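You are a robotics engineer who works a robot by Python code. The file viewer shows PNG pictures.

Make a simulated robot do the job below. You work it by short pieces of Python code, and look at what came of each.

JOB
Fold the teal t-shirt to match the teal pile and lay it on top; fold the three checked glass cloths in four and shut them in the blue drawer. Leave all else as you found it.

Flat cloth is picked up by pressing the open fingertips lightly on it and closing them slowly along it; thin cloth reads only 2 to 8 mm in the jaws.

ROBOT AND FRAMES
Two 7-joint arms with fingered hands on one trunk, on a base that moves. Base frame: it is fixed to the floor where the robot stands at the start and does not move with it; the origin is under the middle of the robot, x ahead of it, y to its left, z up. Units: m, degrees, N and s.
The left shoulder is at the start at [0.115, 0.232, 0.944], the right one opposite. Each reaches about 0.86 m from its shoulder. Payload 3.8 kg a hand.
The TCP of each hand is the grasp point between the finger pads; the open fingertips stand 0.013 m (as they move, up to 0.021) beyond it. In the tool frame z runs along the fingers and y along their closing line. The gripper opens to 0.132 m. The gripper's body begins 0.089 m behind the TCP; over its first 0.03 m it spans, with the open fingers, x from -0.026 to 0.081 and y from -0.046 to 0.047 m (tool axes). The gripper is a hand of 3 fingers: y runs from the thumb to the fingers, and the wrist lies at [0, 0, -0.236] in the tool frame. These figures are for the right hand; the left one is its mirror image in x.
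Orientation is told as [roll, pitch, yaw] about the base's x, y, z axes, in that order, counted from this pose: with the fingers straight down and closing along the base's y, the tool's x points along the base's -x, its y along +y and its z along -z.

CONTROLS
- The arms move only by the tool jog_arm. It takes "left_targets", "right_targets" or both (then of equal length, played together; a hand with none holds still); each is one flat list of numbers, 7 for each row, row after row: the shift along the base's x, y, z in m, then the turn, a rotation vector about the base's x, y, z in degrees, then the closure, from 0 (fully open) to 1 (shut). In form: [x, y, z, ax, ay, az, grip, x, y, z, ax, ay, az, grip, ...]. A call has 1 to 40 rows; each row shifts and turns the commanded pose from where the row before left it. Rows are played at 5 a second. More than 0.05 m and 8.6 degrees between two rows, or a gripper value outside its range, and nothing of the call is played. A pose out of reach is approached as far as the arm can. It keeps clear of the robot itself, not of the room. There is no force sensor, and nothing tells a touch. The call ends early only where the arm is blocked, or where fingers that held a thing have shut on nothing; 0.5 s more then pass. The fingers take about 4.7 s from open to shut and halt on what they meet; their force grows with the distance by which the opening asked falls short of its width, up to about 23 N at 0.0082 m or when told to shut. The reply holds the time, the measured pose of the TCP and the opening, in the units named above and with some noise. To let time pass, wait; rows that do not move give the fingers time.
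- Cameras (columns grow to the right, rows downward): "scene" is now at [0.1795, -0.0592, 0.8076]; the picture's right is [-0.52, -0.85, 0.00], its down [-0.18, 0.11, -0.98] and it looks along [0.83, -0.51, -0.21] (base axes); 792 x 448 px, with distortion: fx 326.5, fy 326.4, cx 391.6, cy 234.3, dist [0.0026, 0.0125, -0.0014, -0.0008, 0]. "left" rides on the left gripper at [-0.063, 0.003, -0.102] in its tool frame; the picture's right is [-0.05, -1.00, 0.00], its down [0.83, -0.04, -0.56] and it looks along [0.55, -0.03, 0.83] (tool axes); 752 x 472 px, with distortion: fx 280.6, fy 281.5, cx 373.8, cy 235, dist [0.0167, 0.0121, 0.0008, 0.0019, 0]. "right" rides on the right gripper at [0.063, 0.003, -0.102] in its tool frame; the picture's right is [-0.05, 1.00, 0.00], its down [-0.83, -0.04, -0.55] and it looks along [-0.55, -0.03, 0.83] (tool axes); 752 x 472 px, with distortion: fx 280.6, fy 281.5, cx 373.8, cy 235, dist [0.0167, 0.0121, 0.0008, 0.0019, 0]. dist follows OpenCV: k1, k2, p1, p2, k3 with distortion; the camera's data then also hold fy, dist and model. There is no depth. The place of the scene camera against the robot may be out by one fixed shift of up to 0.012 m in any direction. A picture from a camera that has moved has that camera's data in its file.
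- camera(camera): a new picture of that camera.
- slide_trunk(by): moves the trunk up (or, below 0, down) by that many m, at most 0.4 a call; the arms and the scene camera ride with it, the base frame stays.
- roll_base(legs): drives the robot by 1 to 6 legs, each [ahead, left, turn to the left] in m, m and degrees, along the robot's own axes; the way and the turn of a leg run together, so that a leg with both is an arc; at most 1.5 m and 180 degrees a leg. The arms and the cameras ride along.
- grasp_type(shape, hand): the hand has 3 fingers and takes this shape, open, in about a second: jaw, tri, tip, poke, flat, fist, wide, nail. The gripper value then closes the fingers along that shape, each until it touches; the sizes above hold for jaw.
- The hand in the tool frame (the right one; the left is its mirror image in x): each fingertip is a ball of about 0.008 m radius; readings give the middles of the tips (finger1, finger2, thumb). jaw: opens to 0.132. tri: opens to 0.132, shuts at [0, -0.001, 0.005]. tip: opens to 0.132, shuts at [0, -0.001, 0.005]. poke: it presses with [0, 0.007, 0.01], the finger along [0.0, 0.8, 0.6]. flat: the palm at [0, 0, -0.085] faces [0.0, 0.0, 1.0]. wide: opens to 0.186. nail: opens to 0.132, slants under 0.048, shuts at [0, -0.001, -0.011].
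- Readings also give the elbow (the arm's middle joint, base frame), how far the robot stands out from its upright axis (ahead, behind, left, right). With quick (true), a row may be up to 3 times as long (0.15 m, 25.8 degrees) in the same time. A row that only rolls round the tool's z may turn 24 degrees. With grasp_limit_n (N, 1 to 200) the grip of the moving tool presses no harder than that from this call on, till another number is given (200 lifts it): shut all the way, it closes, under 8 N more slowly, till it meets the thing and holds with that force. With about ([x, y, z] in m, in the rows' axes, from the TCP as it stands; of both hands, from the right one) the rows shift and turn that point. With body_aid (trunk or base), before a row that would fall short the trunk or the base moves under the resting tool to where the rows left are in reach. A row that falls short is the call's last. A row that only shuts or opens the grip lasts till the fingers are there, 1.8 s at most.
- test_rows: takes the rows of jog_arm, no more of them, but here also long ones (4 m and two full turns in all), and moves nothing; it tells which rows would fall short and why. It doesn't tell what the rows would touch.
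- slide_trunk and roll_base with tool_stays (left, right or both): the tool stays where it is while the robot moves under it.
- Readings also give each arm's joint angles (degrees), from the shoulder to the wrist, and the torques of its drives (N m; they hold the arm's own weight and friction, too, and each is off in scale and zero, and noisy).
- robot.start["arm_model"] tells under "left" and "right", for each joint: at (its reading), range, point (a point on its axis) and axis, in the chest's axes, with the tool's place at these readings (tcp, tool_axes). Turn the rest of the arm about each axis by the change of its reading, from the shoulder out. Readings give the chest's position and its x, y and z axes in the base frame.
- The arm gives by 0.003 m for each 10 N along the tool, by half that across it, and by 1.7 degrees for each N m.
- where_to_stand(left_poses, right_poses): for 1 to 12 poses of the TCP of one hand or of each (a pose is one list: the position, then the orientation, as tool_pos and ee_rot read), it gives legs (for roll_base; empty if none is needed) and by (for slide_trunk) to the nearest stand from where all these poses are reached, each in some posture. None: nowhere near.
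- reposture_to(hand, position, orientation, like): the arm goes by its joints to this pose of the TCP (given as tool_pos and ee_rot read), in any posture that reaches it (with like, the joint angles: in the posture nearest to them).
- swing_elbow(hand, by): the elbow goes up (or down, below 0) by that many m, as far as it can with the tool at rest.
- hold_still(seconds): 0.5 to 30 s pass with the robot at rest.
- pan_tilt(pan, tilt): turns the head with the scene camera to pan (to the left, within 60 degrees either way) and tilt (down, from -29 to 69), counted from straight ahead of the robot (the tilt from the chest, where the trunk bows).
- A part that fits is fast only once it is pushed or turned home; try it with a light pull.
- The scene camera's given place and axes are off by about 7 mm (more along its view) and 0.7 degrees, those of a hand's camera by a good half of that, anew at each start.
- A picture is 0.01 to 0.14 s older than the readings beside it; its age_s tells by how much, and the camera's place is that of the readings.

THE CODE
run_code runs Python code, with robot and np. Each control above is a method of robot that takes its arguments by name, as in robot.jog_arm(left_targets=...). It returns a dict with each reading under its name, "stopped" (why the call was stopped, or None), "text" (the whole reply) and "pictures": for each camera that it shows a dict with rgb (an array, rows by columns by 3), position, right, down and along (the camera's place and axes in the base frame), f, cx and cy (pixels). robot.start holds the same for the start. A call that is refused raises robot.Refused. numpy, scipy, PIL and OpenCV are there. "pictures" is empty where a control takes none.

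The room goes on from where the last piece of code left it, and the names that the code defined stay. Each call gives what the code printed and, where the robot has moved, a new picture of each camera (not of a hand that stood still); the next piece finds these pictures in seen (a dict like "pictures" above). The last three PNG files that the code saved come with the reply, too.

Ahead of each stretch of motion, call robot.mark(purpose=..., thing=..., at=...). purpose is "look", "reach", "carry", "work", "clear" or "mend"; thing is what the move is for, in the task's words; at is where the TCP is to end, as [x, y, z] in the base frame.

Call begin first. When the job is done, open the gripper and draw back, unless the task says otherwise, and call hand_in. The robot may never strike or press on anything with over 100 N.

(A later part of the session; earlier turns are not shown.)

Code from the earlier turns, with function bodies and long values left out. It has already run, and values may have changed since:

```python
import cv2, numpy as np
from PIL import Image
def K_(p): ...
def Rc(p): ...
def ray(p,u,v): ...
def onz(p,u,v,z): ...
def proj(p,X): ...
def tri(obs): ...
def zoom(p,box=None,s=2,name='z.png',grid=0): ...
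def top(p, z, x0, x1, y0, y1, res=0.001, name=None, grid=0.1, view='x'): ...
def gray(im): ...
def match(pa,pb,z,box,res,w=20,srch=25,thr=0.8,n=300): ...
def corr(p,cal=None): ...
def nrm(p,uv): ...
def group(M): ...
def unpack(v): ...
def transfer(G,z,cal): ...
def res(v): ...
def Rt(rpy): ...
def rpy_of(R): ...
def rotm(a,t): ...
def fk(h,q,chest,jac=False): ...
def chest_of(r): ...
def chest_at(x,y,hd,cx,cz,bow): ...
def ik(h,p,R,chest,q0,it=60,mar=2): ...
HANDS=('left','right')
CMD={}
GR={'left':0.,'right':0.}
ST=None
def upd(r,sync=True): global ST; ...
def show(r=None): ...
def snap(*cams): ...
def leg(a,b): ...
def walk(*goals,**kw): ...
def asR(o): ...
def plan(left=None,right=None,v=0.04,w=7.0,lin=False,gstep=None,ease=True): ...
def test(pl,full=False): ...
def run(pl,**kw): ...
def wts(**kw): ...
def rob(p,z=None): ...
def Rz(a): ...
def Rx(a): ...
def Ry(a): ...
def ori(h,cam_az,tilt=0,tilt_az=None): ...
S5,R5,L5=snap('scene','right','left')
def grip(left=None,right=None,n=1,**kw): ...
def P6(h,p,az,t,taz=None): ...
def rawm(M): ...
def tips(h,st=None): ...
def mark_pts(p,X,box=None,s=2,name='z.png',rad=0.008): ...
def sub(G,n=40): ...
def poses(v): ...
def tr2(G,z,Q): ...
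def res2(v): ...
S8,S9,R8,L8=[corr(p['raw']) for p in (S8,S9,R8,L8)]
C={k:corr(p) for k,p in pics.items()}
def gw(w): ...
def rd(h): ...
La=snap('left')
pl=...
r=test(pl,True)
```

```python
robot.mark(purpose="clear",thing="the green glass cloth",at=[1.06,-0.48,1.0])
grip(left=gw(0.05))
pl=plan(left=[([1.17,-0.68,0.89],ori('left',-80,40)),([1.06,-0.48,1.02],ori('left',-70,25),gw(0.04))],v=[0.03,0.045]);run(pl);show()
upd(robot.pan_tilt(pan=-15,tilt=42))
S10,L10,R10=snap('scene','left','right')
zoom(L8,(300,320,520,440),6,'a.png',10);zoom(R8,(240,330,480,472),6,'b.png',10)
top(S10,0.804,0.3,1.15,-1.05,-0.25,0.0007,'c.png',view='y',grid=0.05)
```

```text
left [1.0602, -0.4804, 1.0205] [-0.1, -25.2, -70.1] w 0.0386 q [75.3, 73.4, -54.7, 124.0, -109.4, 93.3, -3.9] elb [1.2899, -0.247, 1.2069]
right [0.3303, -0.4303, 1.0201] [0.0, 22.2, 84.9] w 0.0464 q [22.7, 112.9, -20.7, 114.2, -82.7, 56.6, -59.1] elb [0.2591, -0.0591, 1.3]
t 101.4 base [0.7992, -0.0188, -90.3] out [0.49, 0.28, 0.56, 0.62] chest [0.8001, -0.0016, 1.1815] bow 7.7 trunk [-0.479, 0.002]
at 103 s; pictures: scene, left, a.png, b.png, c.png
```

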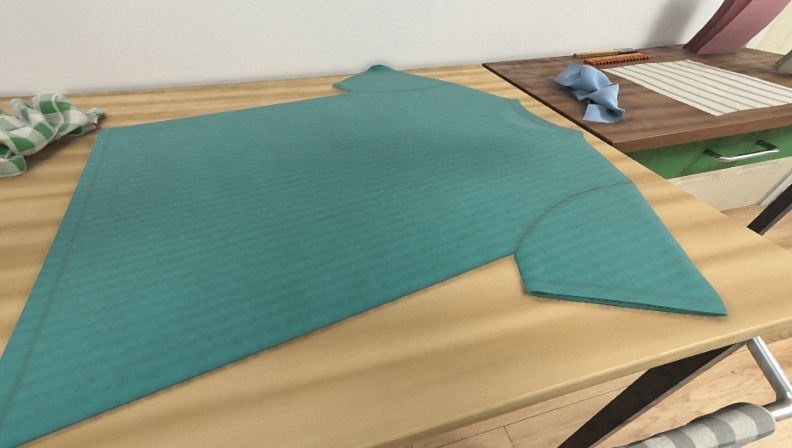

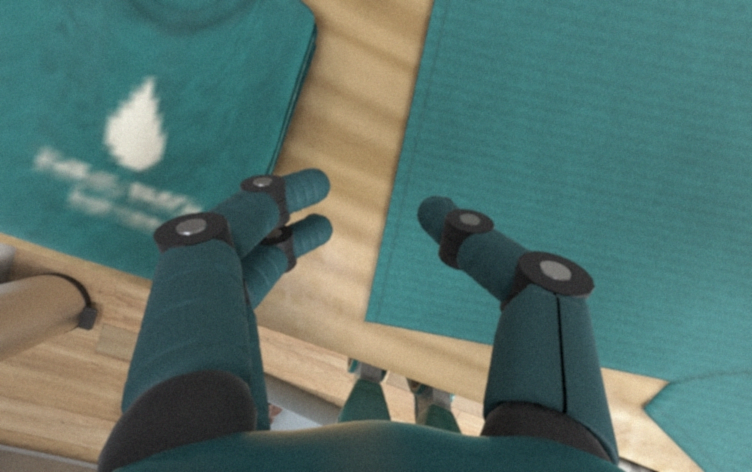

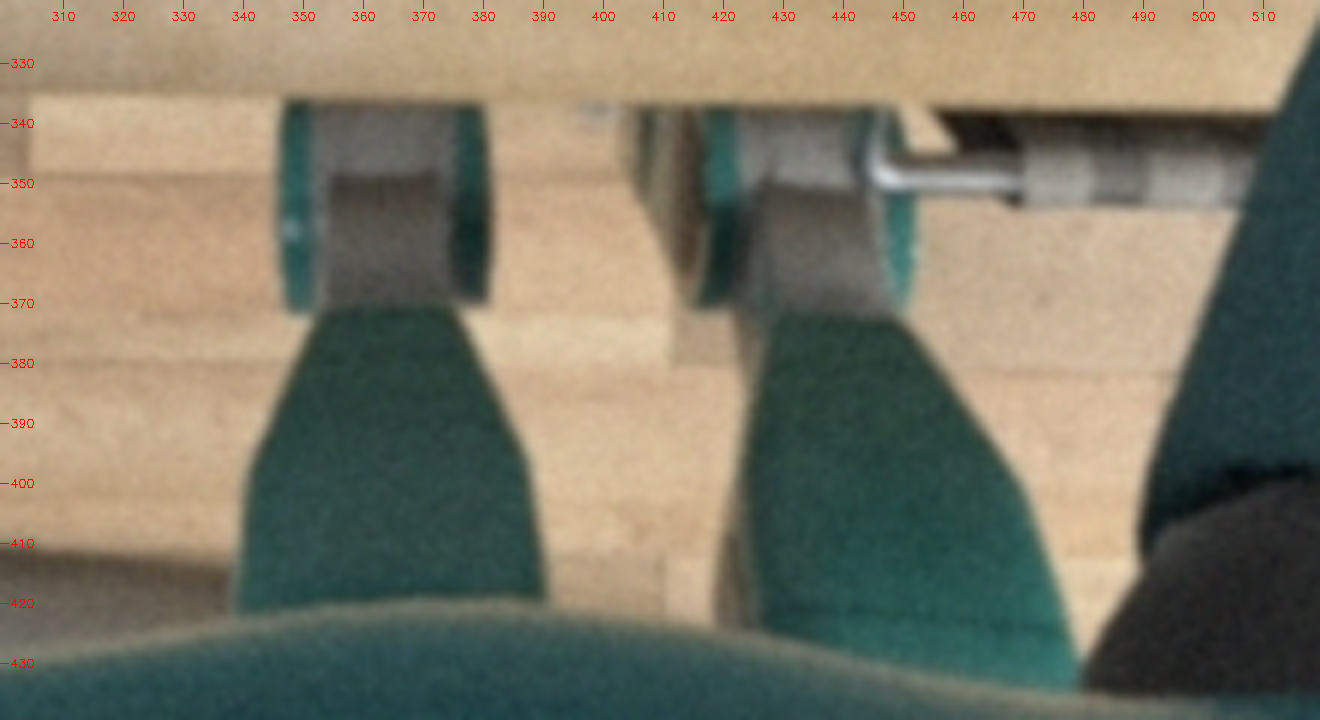

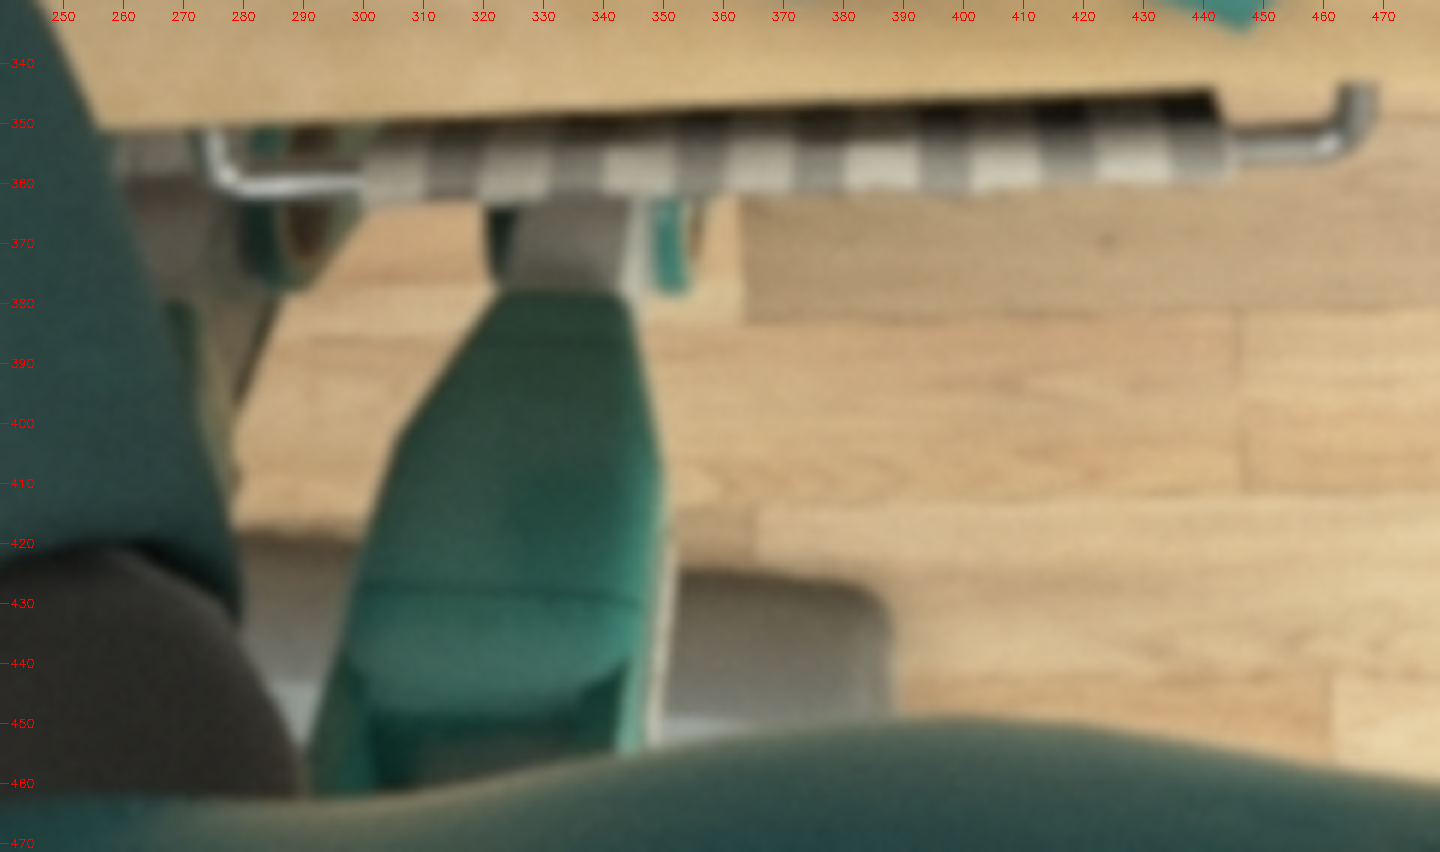

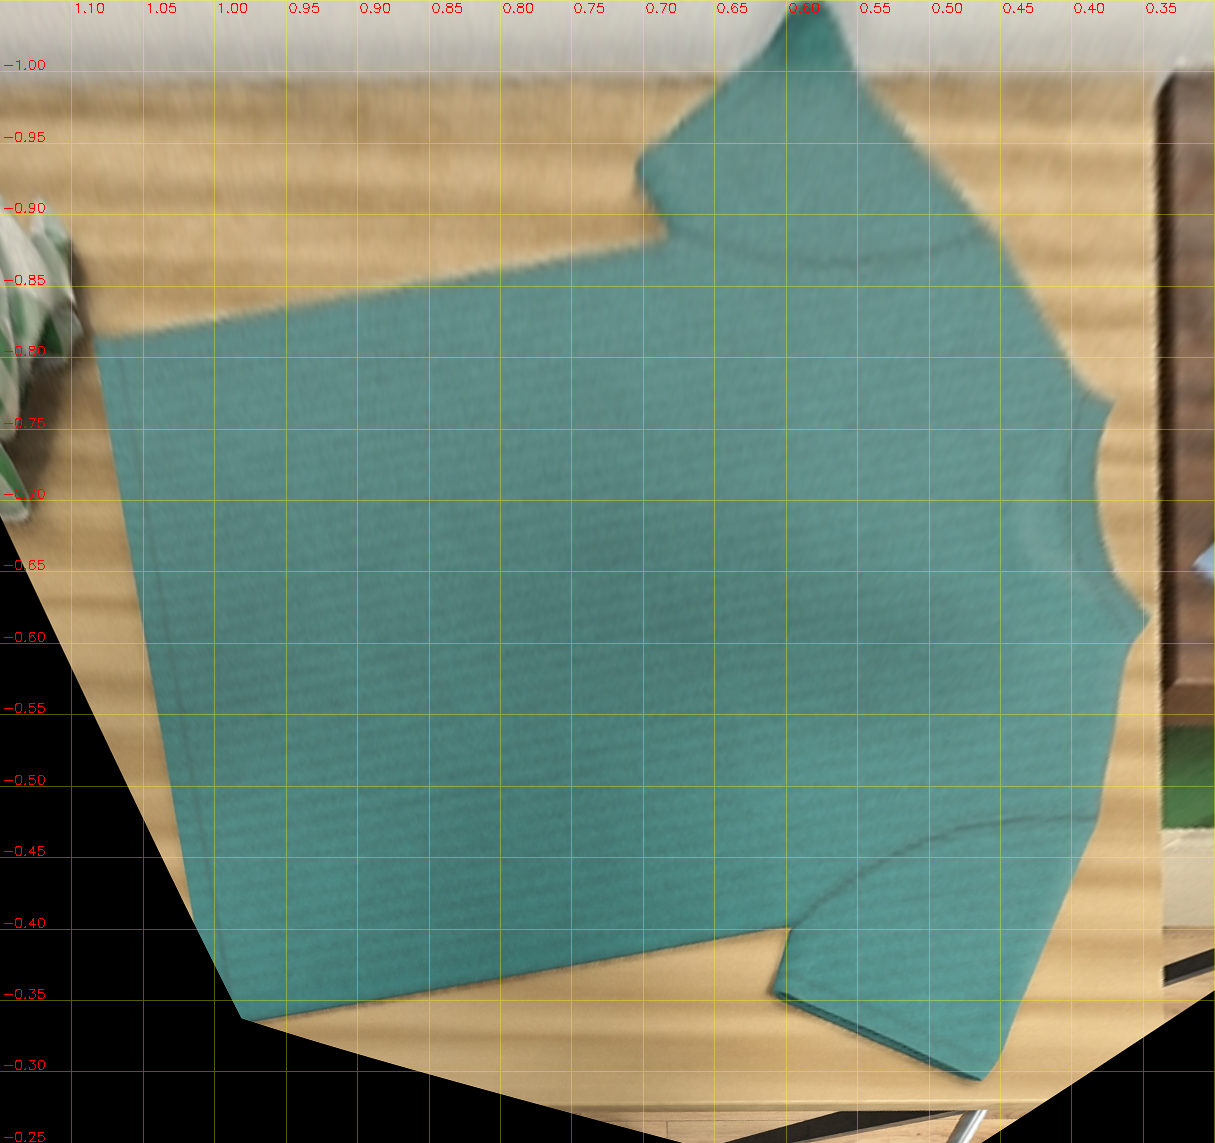

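```python
print('knee',tri([(L8,435,351),(R8,336,358)]),'thigh low',tri([(L8,439,372),(R8,333,378)]),'thigh seam',tri([(L8,452,423),(R8,323,428)]))
print('gray cloth bottom', tri([(S5,628,250),(C['S2'],542,318)]), tri([(S5,775,381),(C['S0'],379,386)]))
c0=np.array([0.357,-0.694]);ang=np.radians(9.9);U=np.array([np.cos(ang),np.sin(ang)]);N_=np.array([-U[1],U[0]])
def sh(a,l,z=0.0): return np.r_[c0+a*U+l*N_,z]
def unsh(p): d=np.array(p[:2])-c0;return np.array([d@U,d@N_])
for n,p in dict(tip=(0.464,-0.294),low=(0.611,-0.355),pit=(0.597,-0.402),seam=(0.382,-0.478),hem=(1.004,-0.333),hemf=(1.085,-0.814)).items(): print(n,unsh(p))
for by in (-0.02,-0.06,-0.09):
  ch=chest_at(0.74,by,-90,-0.0155,1.1816,7.7)
  for h,azs,pts_ in(('right',(10,190),[(sh(0.19,0.33,0.815),0),(sh(0.19,-0.05,0.84),20)]),('left',(10,190),[(sh(0.675,0.215,0.815),0),(sh(0.675,0.07,0.83),-25)])):
    for az in azs:
        q=ST[h+'_joint angles'];s=''
        for a_ in np.linspace(-90,az if az<100 else az-360,5): q=ik(h,CMD[h][0],ori(h,a_,0),ch,q)[0]
        for p,t in pts_:
            q,e,ea,pp=ik(h,p,ori(h,az,t,-80),ch,q,it=150);s+=' | %s e%.3f %.0f elb %s'%(np.round(q),e,ea,np.round(pp[3],2))
        print(by,h,az,s)
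```

```text
knee (array([ 0.7001, -0.0922,  0.4672]), [array([0., 0.]), array([ 0. , -0.1])]) thigh low (array([ 0.7016, -0.0638,  0.5184]), [array([-0. , -0.4]), array([0. , 0.4])]) thigh seam (array([ 0.705 , -0.0243,  0.6413]), [array([-0.1, -0.8]), array([-0. ,  0.7])])
gray cloth bottom (array([ 0.7234, -0.2315,  0.5472]), [array([-0.4,  1.6]), array([ 0.7, -1.4])]) (array([ 0.4701, -0.2236,  0.5461]), [array([ 0.1, -0.1]), array([-0.1,  0.2])])
tip [0.1742 0.3756]
low [0.3085 0.2903]
pit [0.2866 0.2464]
seam [0.0618 0.2085]
hem [0.6994 0.2444]
hemf [ 0.6965 -0.2434]
-0.02 right 10  | [  36.   64.  -44.  128. -116.   92. -127.] e0.000 0 elb [ 0.23 -0.18  1.05] | [  73.   27.  -46.   42. -124.   69. -166.] e0.000 0 elb [ 0.45 -0.35  1.09]
-0.02 right 190  | [  36.   64.  -45.  128. -116.   91.   53.] e0.000 0 elb [ 0.23 -0.18  1.06] | [  73.   27.  -47.   42. -123.   68.   14.] e0.000 0 elb [ 0.45 -0.35  1.09]
-0.02 left 10  | [  58.   69.  -69.  123. -109.   77.   77.] e0.000 0 elb [ 1.24 -0.23  1.13] | [ 74.  44. -70.  52. -82.  98.  33.] e0.000 0 elb [ 1.11 -0.33  1.12]
-0.02 left 190  | [  55.   68.  -65.  123. -110.   79. -104.] e0.000 0 elb [ 1.24 -0.22  1.12] | [  73.   43.  -67.   52.  -85.   99. -147.] e0.000 0 elb [ 1.11 -0.33  1.11]
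-0.06 right 10  | [  30.   65.  -42.  135. -119.   93. -124.] e0.000 0 elb [ 0.23 -0.19  1.05] | [  66.   34.  -45.   62. -127.   74. -156.] e0.000 0 elb [ 0.4  -0.37  1.06]
-0.06 right 190  | [  33.   68.  -46.  135. -118.   90.   58.] e0.000 0 elb [ 0.22 -0.2   1.07] | [  67.   35.  -48.   62. -125.   73.   25.] e0.000 0 elb [ 0.4  -0.37  1.07]
-0.06 left 10  | [  55.   72.  -70.  131. -112.   77.   82.] e0.000 0 elb [ 1.25 -0.25  1.13] | [ 71.  51. -71.  69. -81.  95.  41.] e0.000 0 elb [ 1.16 -0.35  1.12]
-0.06 left 190  | [  51.   71.  -64.  130. -113.   80.  -99.] e0.000 0 elb [ 1.25 -0.25  1.12] | [  68.   51.  -66.   69.  -84.   97. -139.] e0.000 0 elb [ 1.15 -0.34  1.11]
-0.09 right 10  | [  23.   64.  -37.  140. -122.   97. -123.] e0.000 0 elb [ 0.22 -0.2   1.03] | [  60.   36.  -41.   73. -131.   79. -153.] e0.000 0 elb [ 0.38 -0.38  1.04]
-0.09 right 190  | [  29.   69.  -46.  141. -120.   90.   61.] e0.000 0 elb [ 0.22 -0.21  1.07] | [  63.   38.  -48.   73. -126.   75.   30.] e0.000 0 elb [ 0.37 -0.38  1.06]
-0.09 left 10  | [  53.   74.  -71.  136. -115.   77.   86.] e0.000 0 elb [ 1.26 -0.27  1.13] | [ 68.  56. -71.  79. -80.  93.  46.] e0.000 0 elb [ 1.18 -0.36  1.12]
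-0.09 left 190  | [  48.   73.  -64.  136. -116.   80.  -95.] e0.000 0 elb [ 1.26 -0.26  1.12] | [  65.   55.  -65.   79.  -83.   96. -134.] e0.000 0 elb [ 1.18 -0.36  1.11]
at 103 s; pictures: none, as the robot has not moved
```

```python
W0=0.037
pL=sh(0.672,0.212,0.84);pR=sh(0.20,0.319,0.84)
robot.mark(purpose="reach",thing="the near side of the teal t-shirt, at hem and sleeve",at=[float(pL[0]),float(pL[1]),0.815])
pl=plan(left=[(pL+[0.01,-0.02,0.06],ori('left',-10,3),gw(W0)),(pL,ori('left',10,0),gw(W0))],right=[(pR+[-0.03,-0.02,0.07],ori('right',-152,3),gw(W0)),(pR,ori('right',190,0),gw(W0))],v=[0.04,0.025],w=8);r=test(pl,True)
if 'every row' in r['text']:
    run(pl);show()
    La,Ra=snap('left','right')
    def topm(p,z,box,res,X=(),name=None,grid=0.02):
        im=top(p,z,*box,res,view='y',grid=grid)
        for x in X: cv2.circle(im,(int((box[1]-x[0])/res),int((x[1]-box[2])/res)),int(0.008/res),(255,0,0),1)
        if name: Image.fromarray(im).save(name)
        return im
    def around(p,r=0.09): return (p[0]-r,p[0]+r,p[1]-r,p[1]+r)
    Image.fromarray(np.hstack([topm(La,0.804,around(pL),0.0003,tips('left'))[:600,:600],topm(Ra,0.804,around(pR),0.0003,tips('right'))[:600,:600]])).save('a.png')
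```

```text
13 rows; every row is in reach
left fingertips at the last pose, as now bent (base frame): [[0.989, -0.34, 0.835], [0.965, -0.344, 0.835], [0.987, -0.398, 0.836]]
right fingertips at the last pose, as now bent (base frame): [[0.482, -0.317, 0.835], [0.505, -0.313, 0.835], [0.504, -0.377, 0.836]]
left [0.9819, -0.3692, 0.84] [0.2, 0.2, 10.2] w 0.0367 q [55.3, 57.4, -57.9, 122.5, -110.3, 91.0, 83.0] elb [1.2591, -0.2551, 1.0809]
right [0.4996, -0.3449, 0.84] [0.0, -0.3, 10.2] w 0.0374 q [32.8, 70.5, -36.1, 125.7, -109.8, 90.4, 44.1] elb [0.273, -0.1489, 1.0829]
t 105.9 base [0.7992, -0.0188, -90.3] out [0.42, 0.28, 0.53, 0.6] chest [0.8, -0.0016, 1.1813] bow 7.7 trunk [-0.479, 0.002]
at 106 s; pictures: scene, right, left, a.png
```

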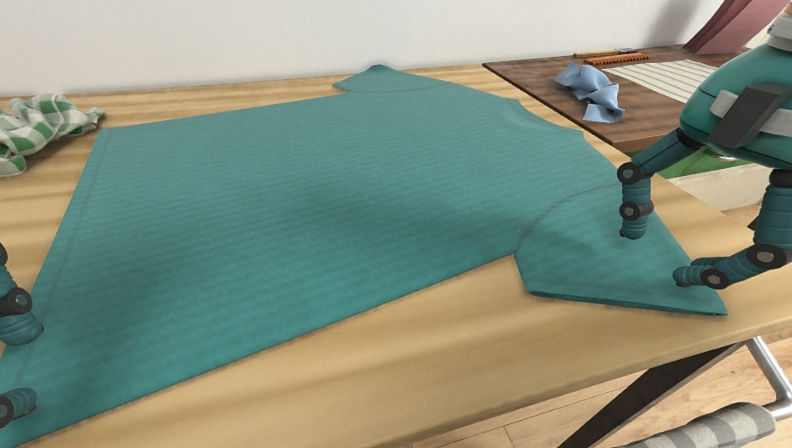

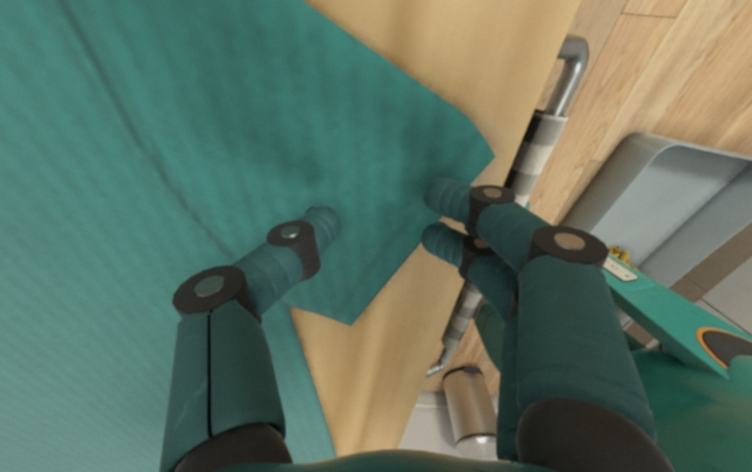

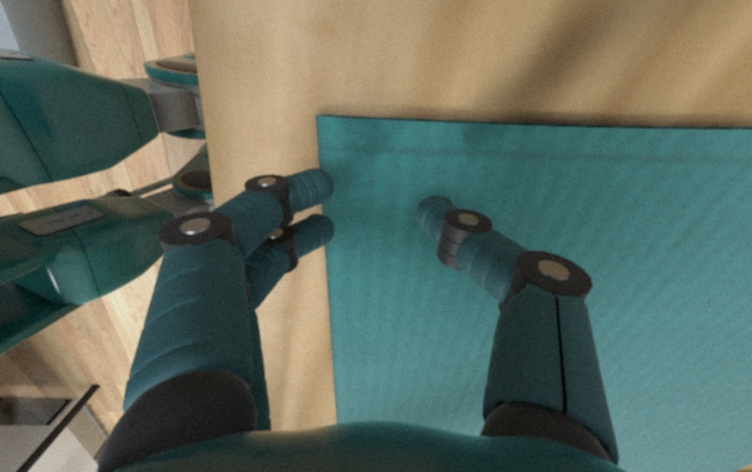

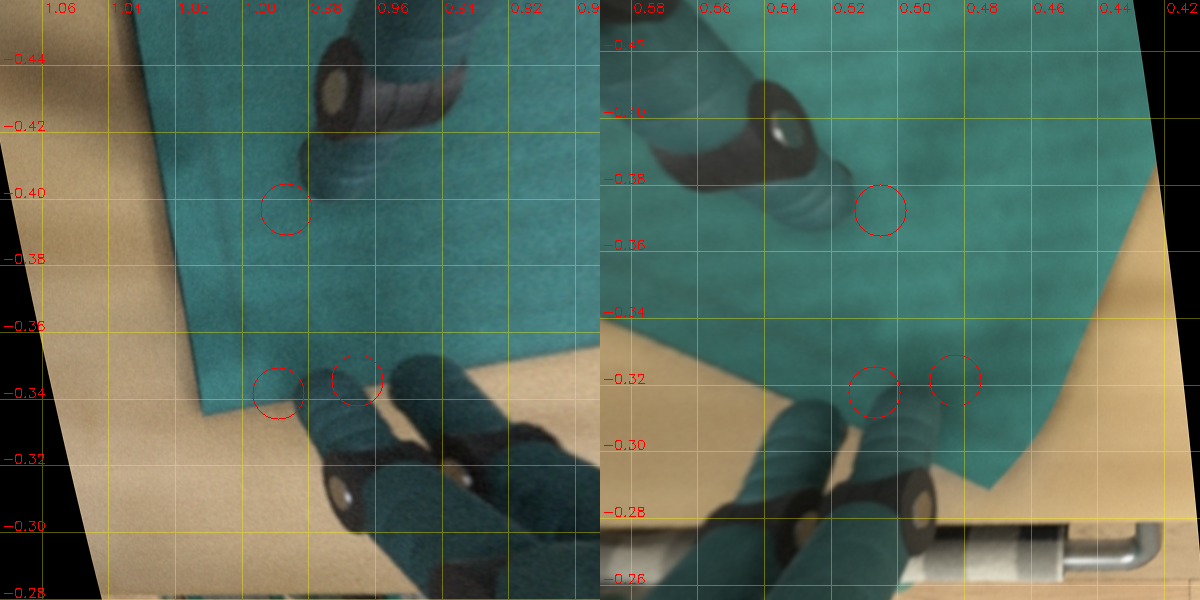

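```python
def defl(h): return ST[h+'_tool_pos'][2]-CMD[h][0][2]
def press(hs,want=0.0014,maxd=0.006):
    z0={h:CMD[h][0][2] for h in hs}
    for _ in range(4):
        d={h:defl(h) for h in hs};print('defl',{h:(round(CMD[h][0][2],4),round(x,4)) for h,x in d.items()})
        mv={h:[(CMD[h][0]-[0,0,min(0.0025,want-x+0.0006 if x>0.0005 else 0.0025)],)] for h,x in d.items() if x<want-0.0004 and z0[h]-CMD[h][0][2]<maxd}
        if not mv: break
        run(plan(**mv,v=0.01))
def pinch(keep,n=7):
    """keep: hand -> 'thumb' | 'fingers' | None: which side stays put while closing"""
    a={}
    for h,k in keep.items():
        w=ST[h+'_grip_width'];y=CMD[h][1][:,1]
        d={'thumb':-1,'fingers':1,None:0}[k]*max(0,(w-0.004)/2)*y;d[2]=0
        rows=np.tile(np.r_[d/n,0,0,0,0],(n,1));rows[:,6]=np.linspace(GR[h],1,n+1)[1:]
        rows=np.vstack([rows,np.tile([0,0,0,0,0,0,1.],(2,1))])
        a[h+'_targets']=[float(x) for x in rows.ravel()];CMD[h]=(CMD[h][0]+d,CMD[h][1]);GR[h]=1.0
    upd(robot.jog_arm(**a),sync=False)
    if ST['stopped']: upd(ST)
    for h in keep: rd(h)
pL=pL+[0.004,-0.004,0];pL[2]=0.816;pR[2]=0.816
run(plan(left=[(pL,)],right=[(pR,)],v=0.01))
press(HANDS)
pinch(dict(left='thumb',right='thumb'),n=8)
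La,Ra=snap('left','right')
Image.fromarray(np.hstack([cv2.resize(La['rgb'][60:340,220:540],None,fx=2.5,fy=2.5),cv2.resize(Ra['rgb'][60:340,220:540],None,fx=2.5,fy=2.5)])).save('a.png')
```

```text
defl {'left': (np.float64(0.816), np.float64(-0.0005)), 'right': (np.float64(0.816), np.float64(0.0005))}
defl {'left': (np.float64(0.8135), np.float64(0.0005)), 'right': (np.float64(0.8145), np.float64(0.0018))}
defl {'left': (np.float64(0.811), np.float64(0.0026)), 'right': (np.float64(0.8145), np.float64(0.0017))}
left cmd [ 0.9894 -0.3897  0.811 ] meas [0.9886, -0.3897, 0.8128] [0.2, 0.3, 10.0] w 0.0061 tq [7.52, 6.43, 5.16, 0.89, -0.13, 0.12, 0.01] tips [[-0.0115, 0.0082, 0.0029], [0.0116, 0.0069, 0.0031], [0.0001, -0.0036, 0.0005]]
right cmd [ 0.5021 -0.362   0.8145] meas [0.5022, -0.3619, 0.8152] [0.0, -0.4, 10.2] w 0.0036 tq [10.16, 8.25, 4.62, 2.65, -0.21, -0.02, 0.12] tips [[0.0121, 0.0016, 0.0014], [-0.0125, 0.0079, 0.0036], [-0.0003, -0.0019, -0.0011]]
at 111 s; pictures: scene, right, left, a.png
```

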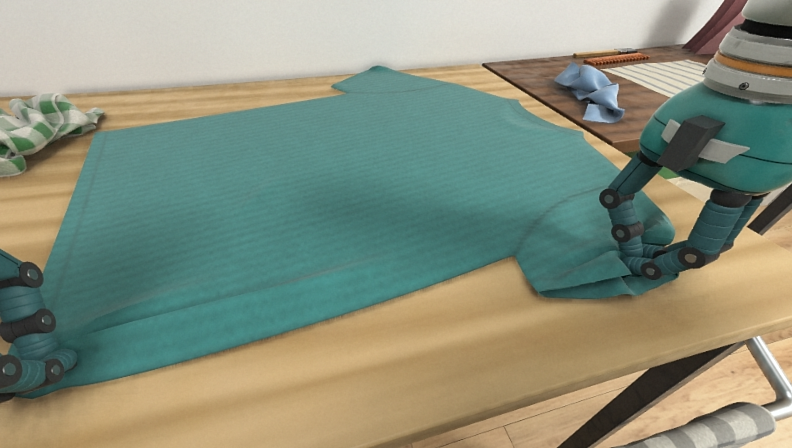

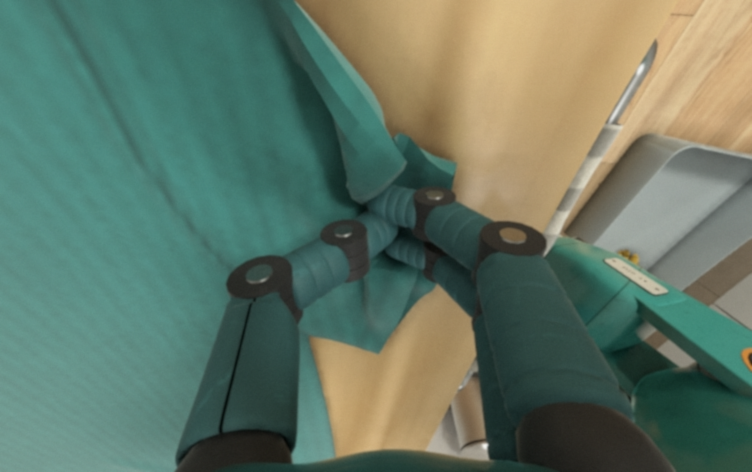

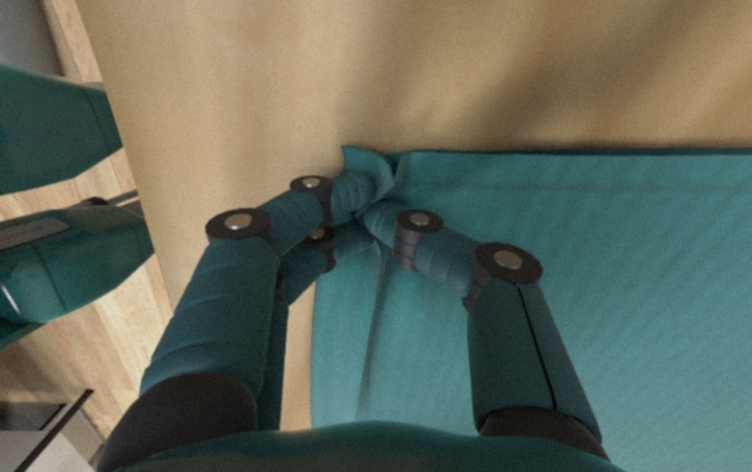

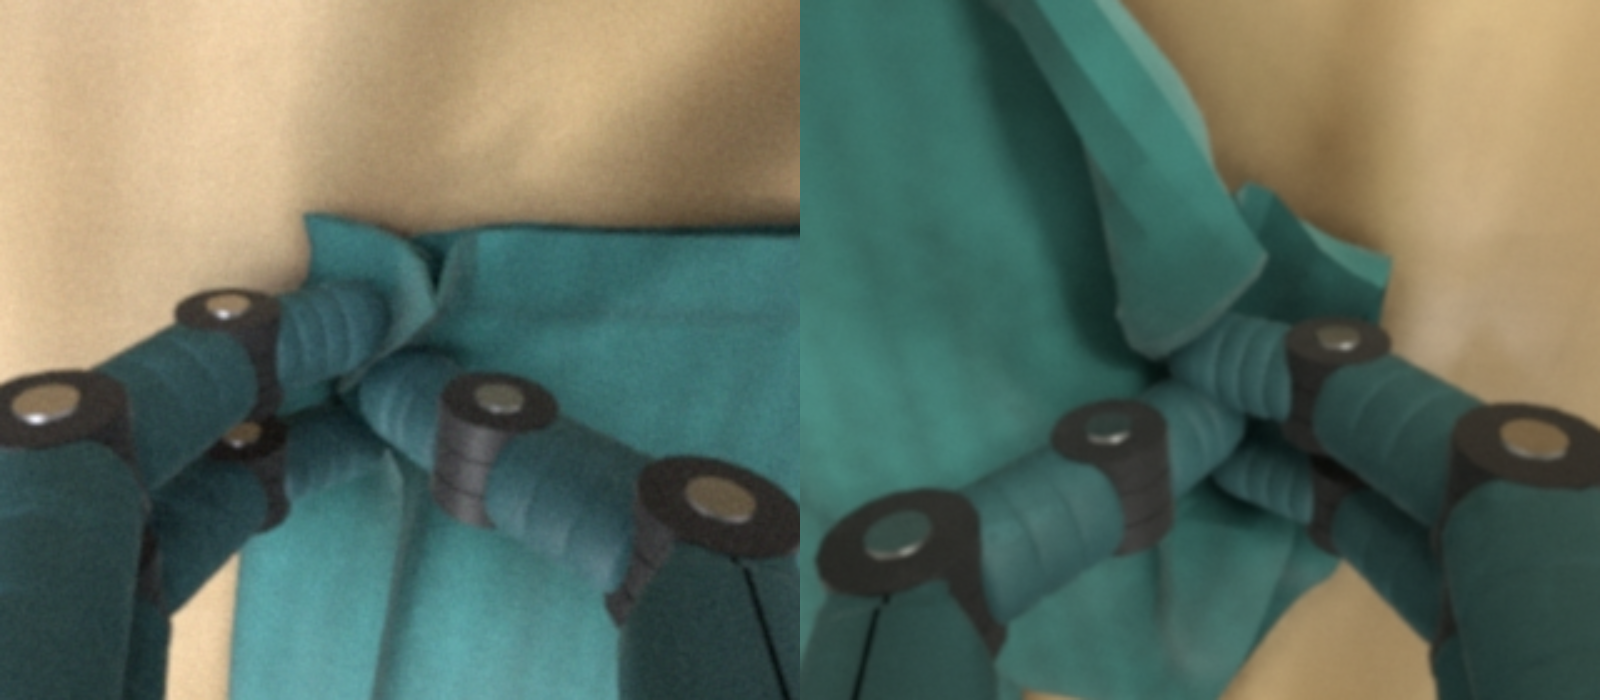

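```python
aL,lL=unsh(CMD['left'][0]);aR,lR=unsh(CMD['right'][0]);print(aL,lL,aR,lR)
def arc(a,l0,l1,hz,z0,z1,ph):
    ph=np.radians(ph);s=(1-np.cos(ph))/2
    return sh(a,l0+(l1-l0)*s,z0+(z1-z0)*s+hz*np.sin(ph))
fL=lambda ph:(arc(aL,lL,0.088,0.045,0.814,0.835,ph),ori('left',10,30*ph/180,100))
fR=lambda ph:(arc(aR,lR,-0.017,0.125,0.815,0.845,ph),ori('right',190,18*max(0,ph-60)/120,-80))
robot.mark(purpose="work",thing="the near side of the teal t-shirt, folded in",at=[float(x) for x in fR(180)[0]])
r=test(plan(left=[fL(p) for p in range(15,181,15)],right=[fR(p) for p in range(15,181,15)],v=0.025),True)
run(plan(left=[fL(p) for p in (15,30,45)],right=[fR(p) for p in (15,30,45)],v=0.018));rd('left');rd('right')
```

```text
0.6752812570222839 0.19102187119673092 0.2000294960493836 0.30210002574016537
19 rows; every row is in reach
left fingertips at the last pose, as now bent (base frame): [[1.017, -0.481, 0.836], [0.993, -0.486, 0.836], [1.007, -0.494, 0.833]]
right fingertips at the last pose, as now bent (base frame): [[0.545, -0.677, 0.842], [0.567, -0.668, 0.839], [0.557, -0.678, 0.846]]
left cmd [ 0.992  -0.4046  0.8489] meas [0.9916, -0.4044, 0.8492] [7.6, 0.1, 10.1] w 0.0048 tq [9.43, 6.92, 7.96, 1.23, 0.2, 0.21, 0.08] tips [[-0.0116, 0.007, 0.0041], [0.0116, 0.0069, 0.0031], [-0.0003, -0.0034, 0.0009]]
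right cmd [ 0.5101 -0.408   0.9078] meas [0.5107, -0.4077, 0.908] [0.0, -0.1, 10.2] w 0.0018 tq [12.82, 7.53, 5.36, 2.25, -0.19, -0.08, 0.12] tips [[0.0123, 0.0006, 0.0023], [-0.012, 0.0077, 0.004], [-0.0004, -0.0016, -0.0002]]
at 113 s; pictures: scene, right, left
```

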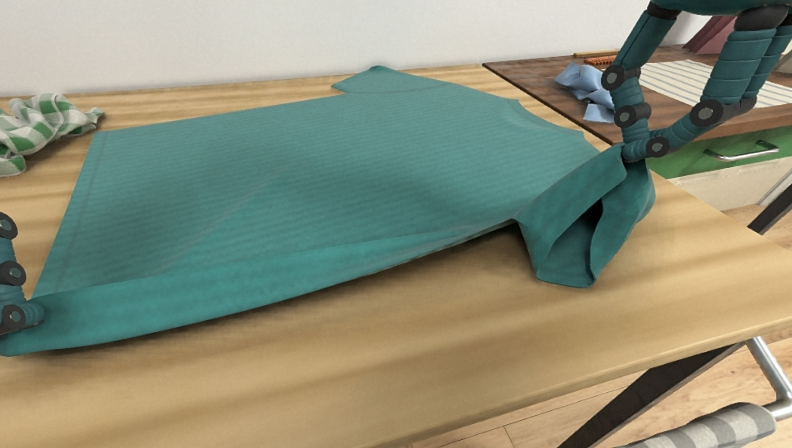

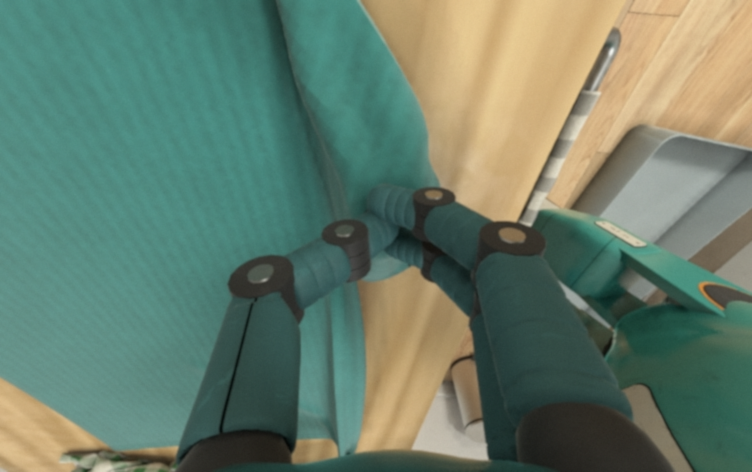

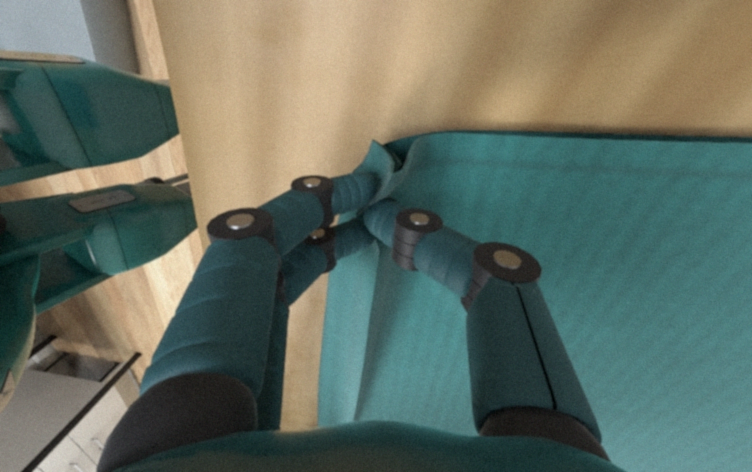

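```python
ph=list(range(60,181,15))
run(plan(left=[fL(p) for p in ph],right=[fR(p) for p in ph],v=0.02));rd('left');rd('right')
Sa,La,Ra=snap('scene','left','right')
def topsh(p,z,name=None,res=0.0008,box=(0.3,1.15,-1.02,-0.26),lines=(0.137,-0.137,0)):
    im=top(p,z,*box,res,view='y',grid=0.05)
    for l in lines:
        a,b=sh(0,l),sh(0.7,l);cv2.line(im,(int((box[1]-a[0])/res),int((a[1]-box[2])/res)),(int((box[1]-b[0])/res),int((b[1]-box[2])/res)),(255,0,0),1)
    if name: Image.fromarray(im).save(name)
    return im
topsh(Sa,0.806,'a.png');zoom(Sa,(0,50,700,330),2,'b.png')
```

```text
left cmd [ 1.0071 -0.4912  0.835 ] meas [1.0073, -0.4911, 0.8353] [30.1, 0.0, 10.3] w 0.0036 tq [13.04, 6.41, 4.98, 1.19, 0.23, 0.44, 0.08] tips [[-0.0116, 0.007, 0.0041], [0.013, 0.0072, 0.004], [-0.0003, -0.0034, 0.0009]]
right cmd [ 0.557  -0.6764  0.845 ] meas [0.5569, -0.6759, 0.8444] [-18.0, -0.2, 10.3] w 0.0 tq [20.56, 6.03, 4.25, 3.28, -0.21, -0.38, 0.1] tips [[0.0126, 0.0011, 0.0025], [-0.0116, 0.0068, 0.0047], [-0.0003, -0.0004, 0.0012]]
at 121 s; pictures: scene, right, left, a.png, b.png
```

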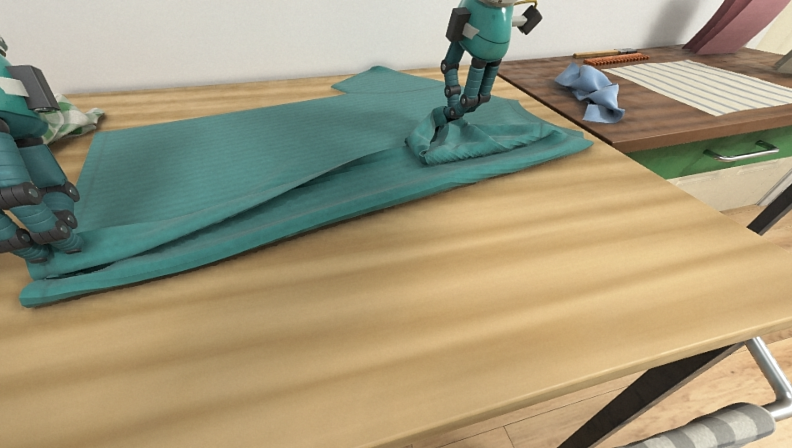

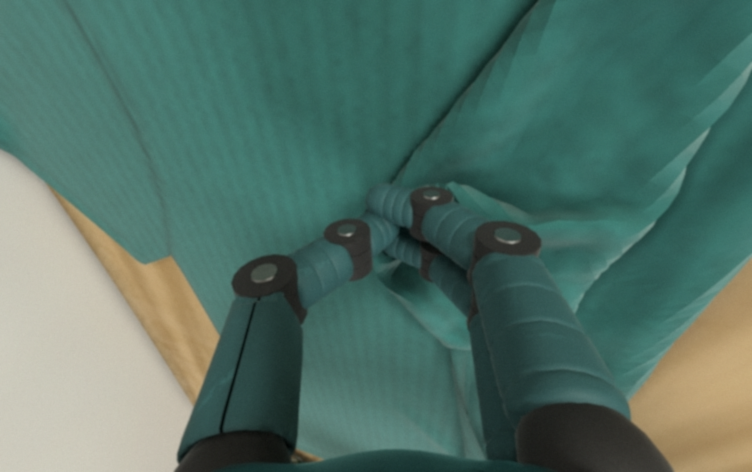

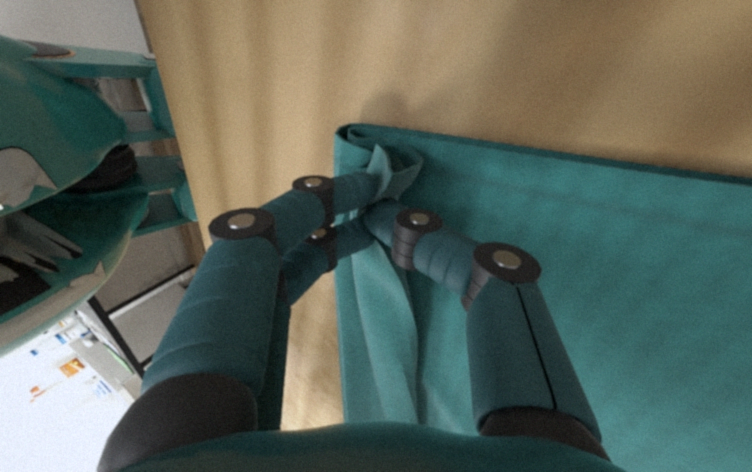

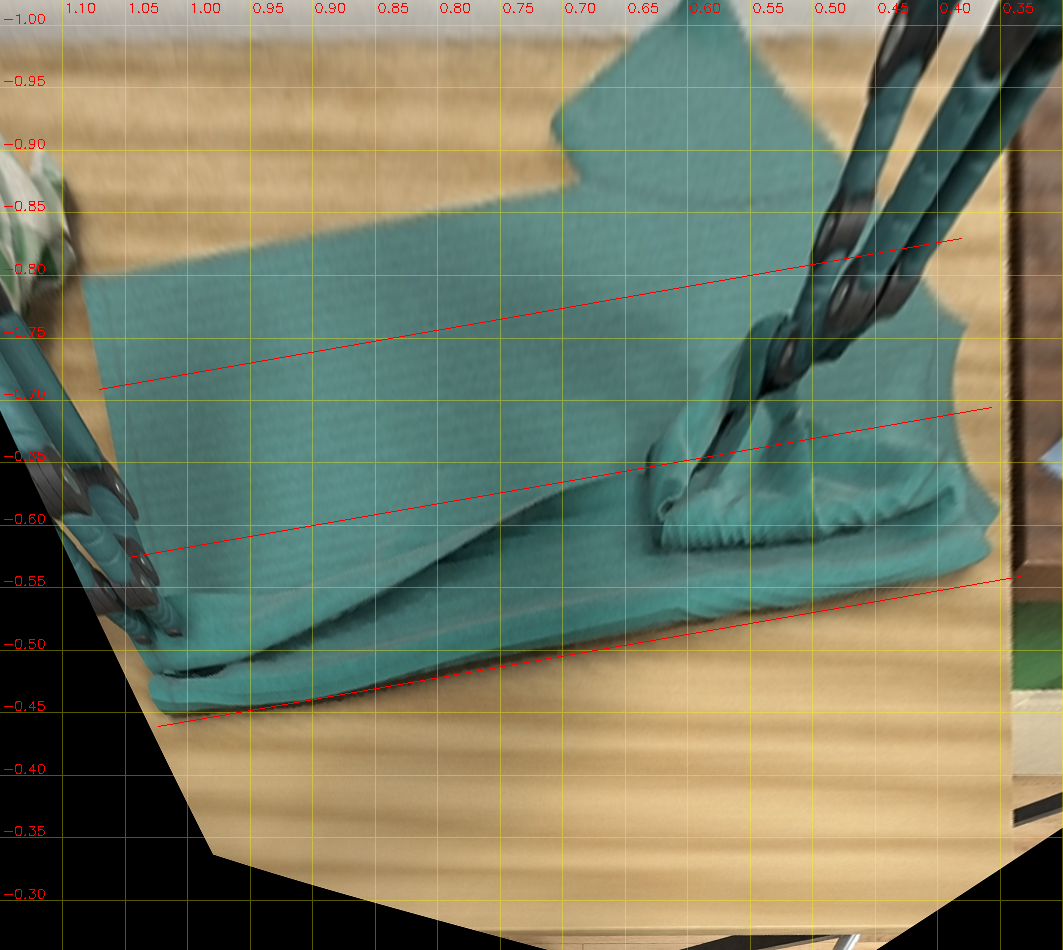

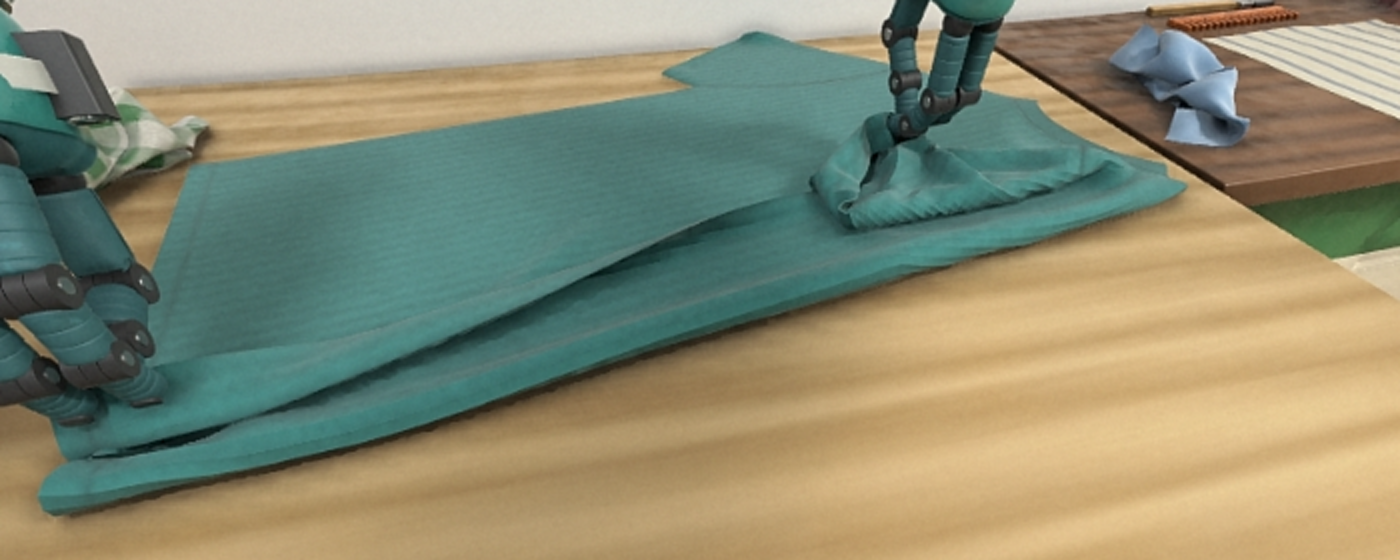

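```python
robot.mark(purpose="clear",thing="the near side of the teal t-shirt",at=[1.01,-0.52,0.97])
grip(left=gw(0.02),right=gw(0.02))
pl=plan(left=[(sh(0.675,0.06,0.835),None,gw(0.035)),(sh(0.675,0.02,0.836),ori('left',10,20,100),gw(0.037)),(sh(0.675,0.0,0.88),ori('left',10,10,100)),(sh(0.69,0.06,0.97),ori('left',10,10,10))],
        right=[(sh(0.2,-0.04,0.843),None,gw(0.035)),(sh(0.2,-0.065,0.845),ori('right',190,22,-80),gw(0.037)),(sh(0.19,-0.06,0.89),None),(sh(0.12,0.05,0.98),ori('right',190,10,190))],v=[0.012,0.015,0.03,0.04]);r=test(pl,True)
if 'every row' in r['text']:
    run(pl);show()
    Sa,La,Ra=snap('scene','left','right')
    topsh(Sa,0.808,'a.png');zoom(Sa,(0,50,700,330),2,'b.png')
```

```text
12 rows; every row is in reach
left fingertips at the last pose, as now bent (base frame): [[1.035, -0.496, 0.967], [1.012, -0.5, 0.963], [1.03, -0.535, 0.966]]
right fingertips at the last pose, as now bent (base frame): [[0.451, -0.608, 0.977], [0.475, -0.604, 0.973], [0.47, -0.643, 0.976]]
left [1.0262, -0.5163, 0.97] [-0.2, -9.9, 10.2] w 0.035 q [82.8, 54.2, -64.2, 90.2, -96.0, 101.9, 62.9] elb [1.2071, -0.3211, 1.187]
right [0.4666, -0.6242, 0.9798] [0.1, 9.8, 10.1] w 0.0354 q [81.3, 45.9, -50.5, 54.4, -114.2, 101.8, 9.9] elb [0.423, -0.3331, 1.1689]
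t 124.9 base [0.7993, -0.0189, -90.3] out [0.68, 0.28, 0.48, 0.44] chest [0.8002, -0.0017, 1.1817] bow 7.6 trunk [-0.479, 0.002]
at 125 s; pictures: scene, right, left, a.png, b.png
```

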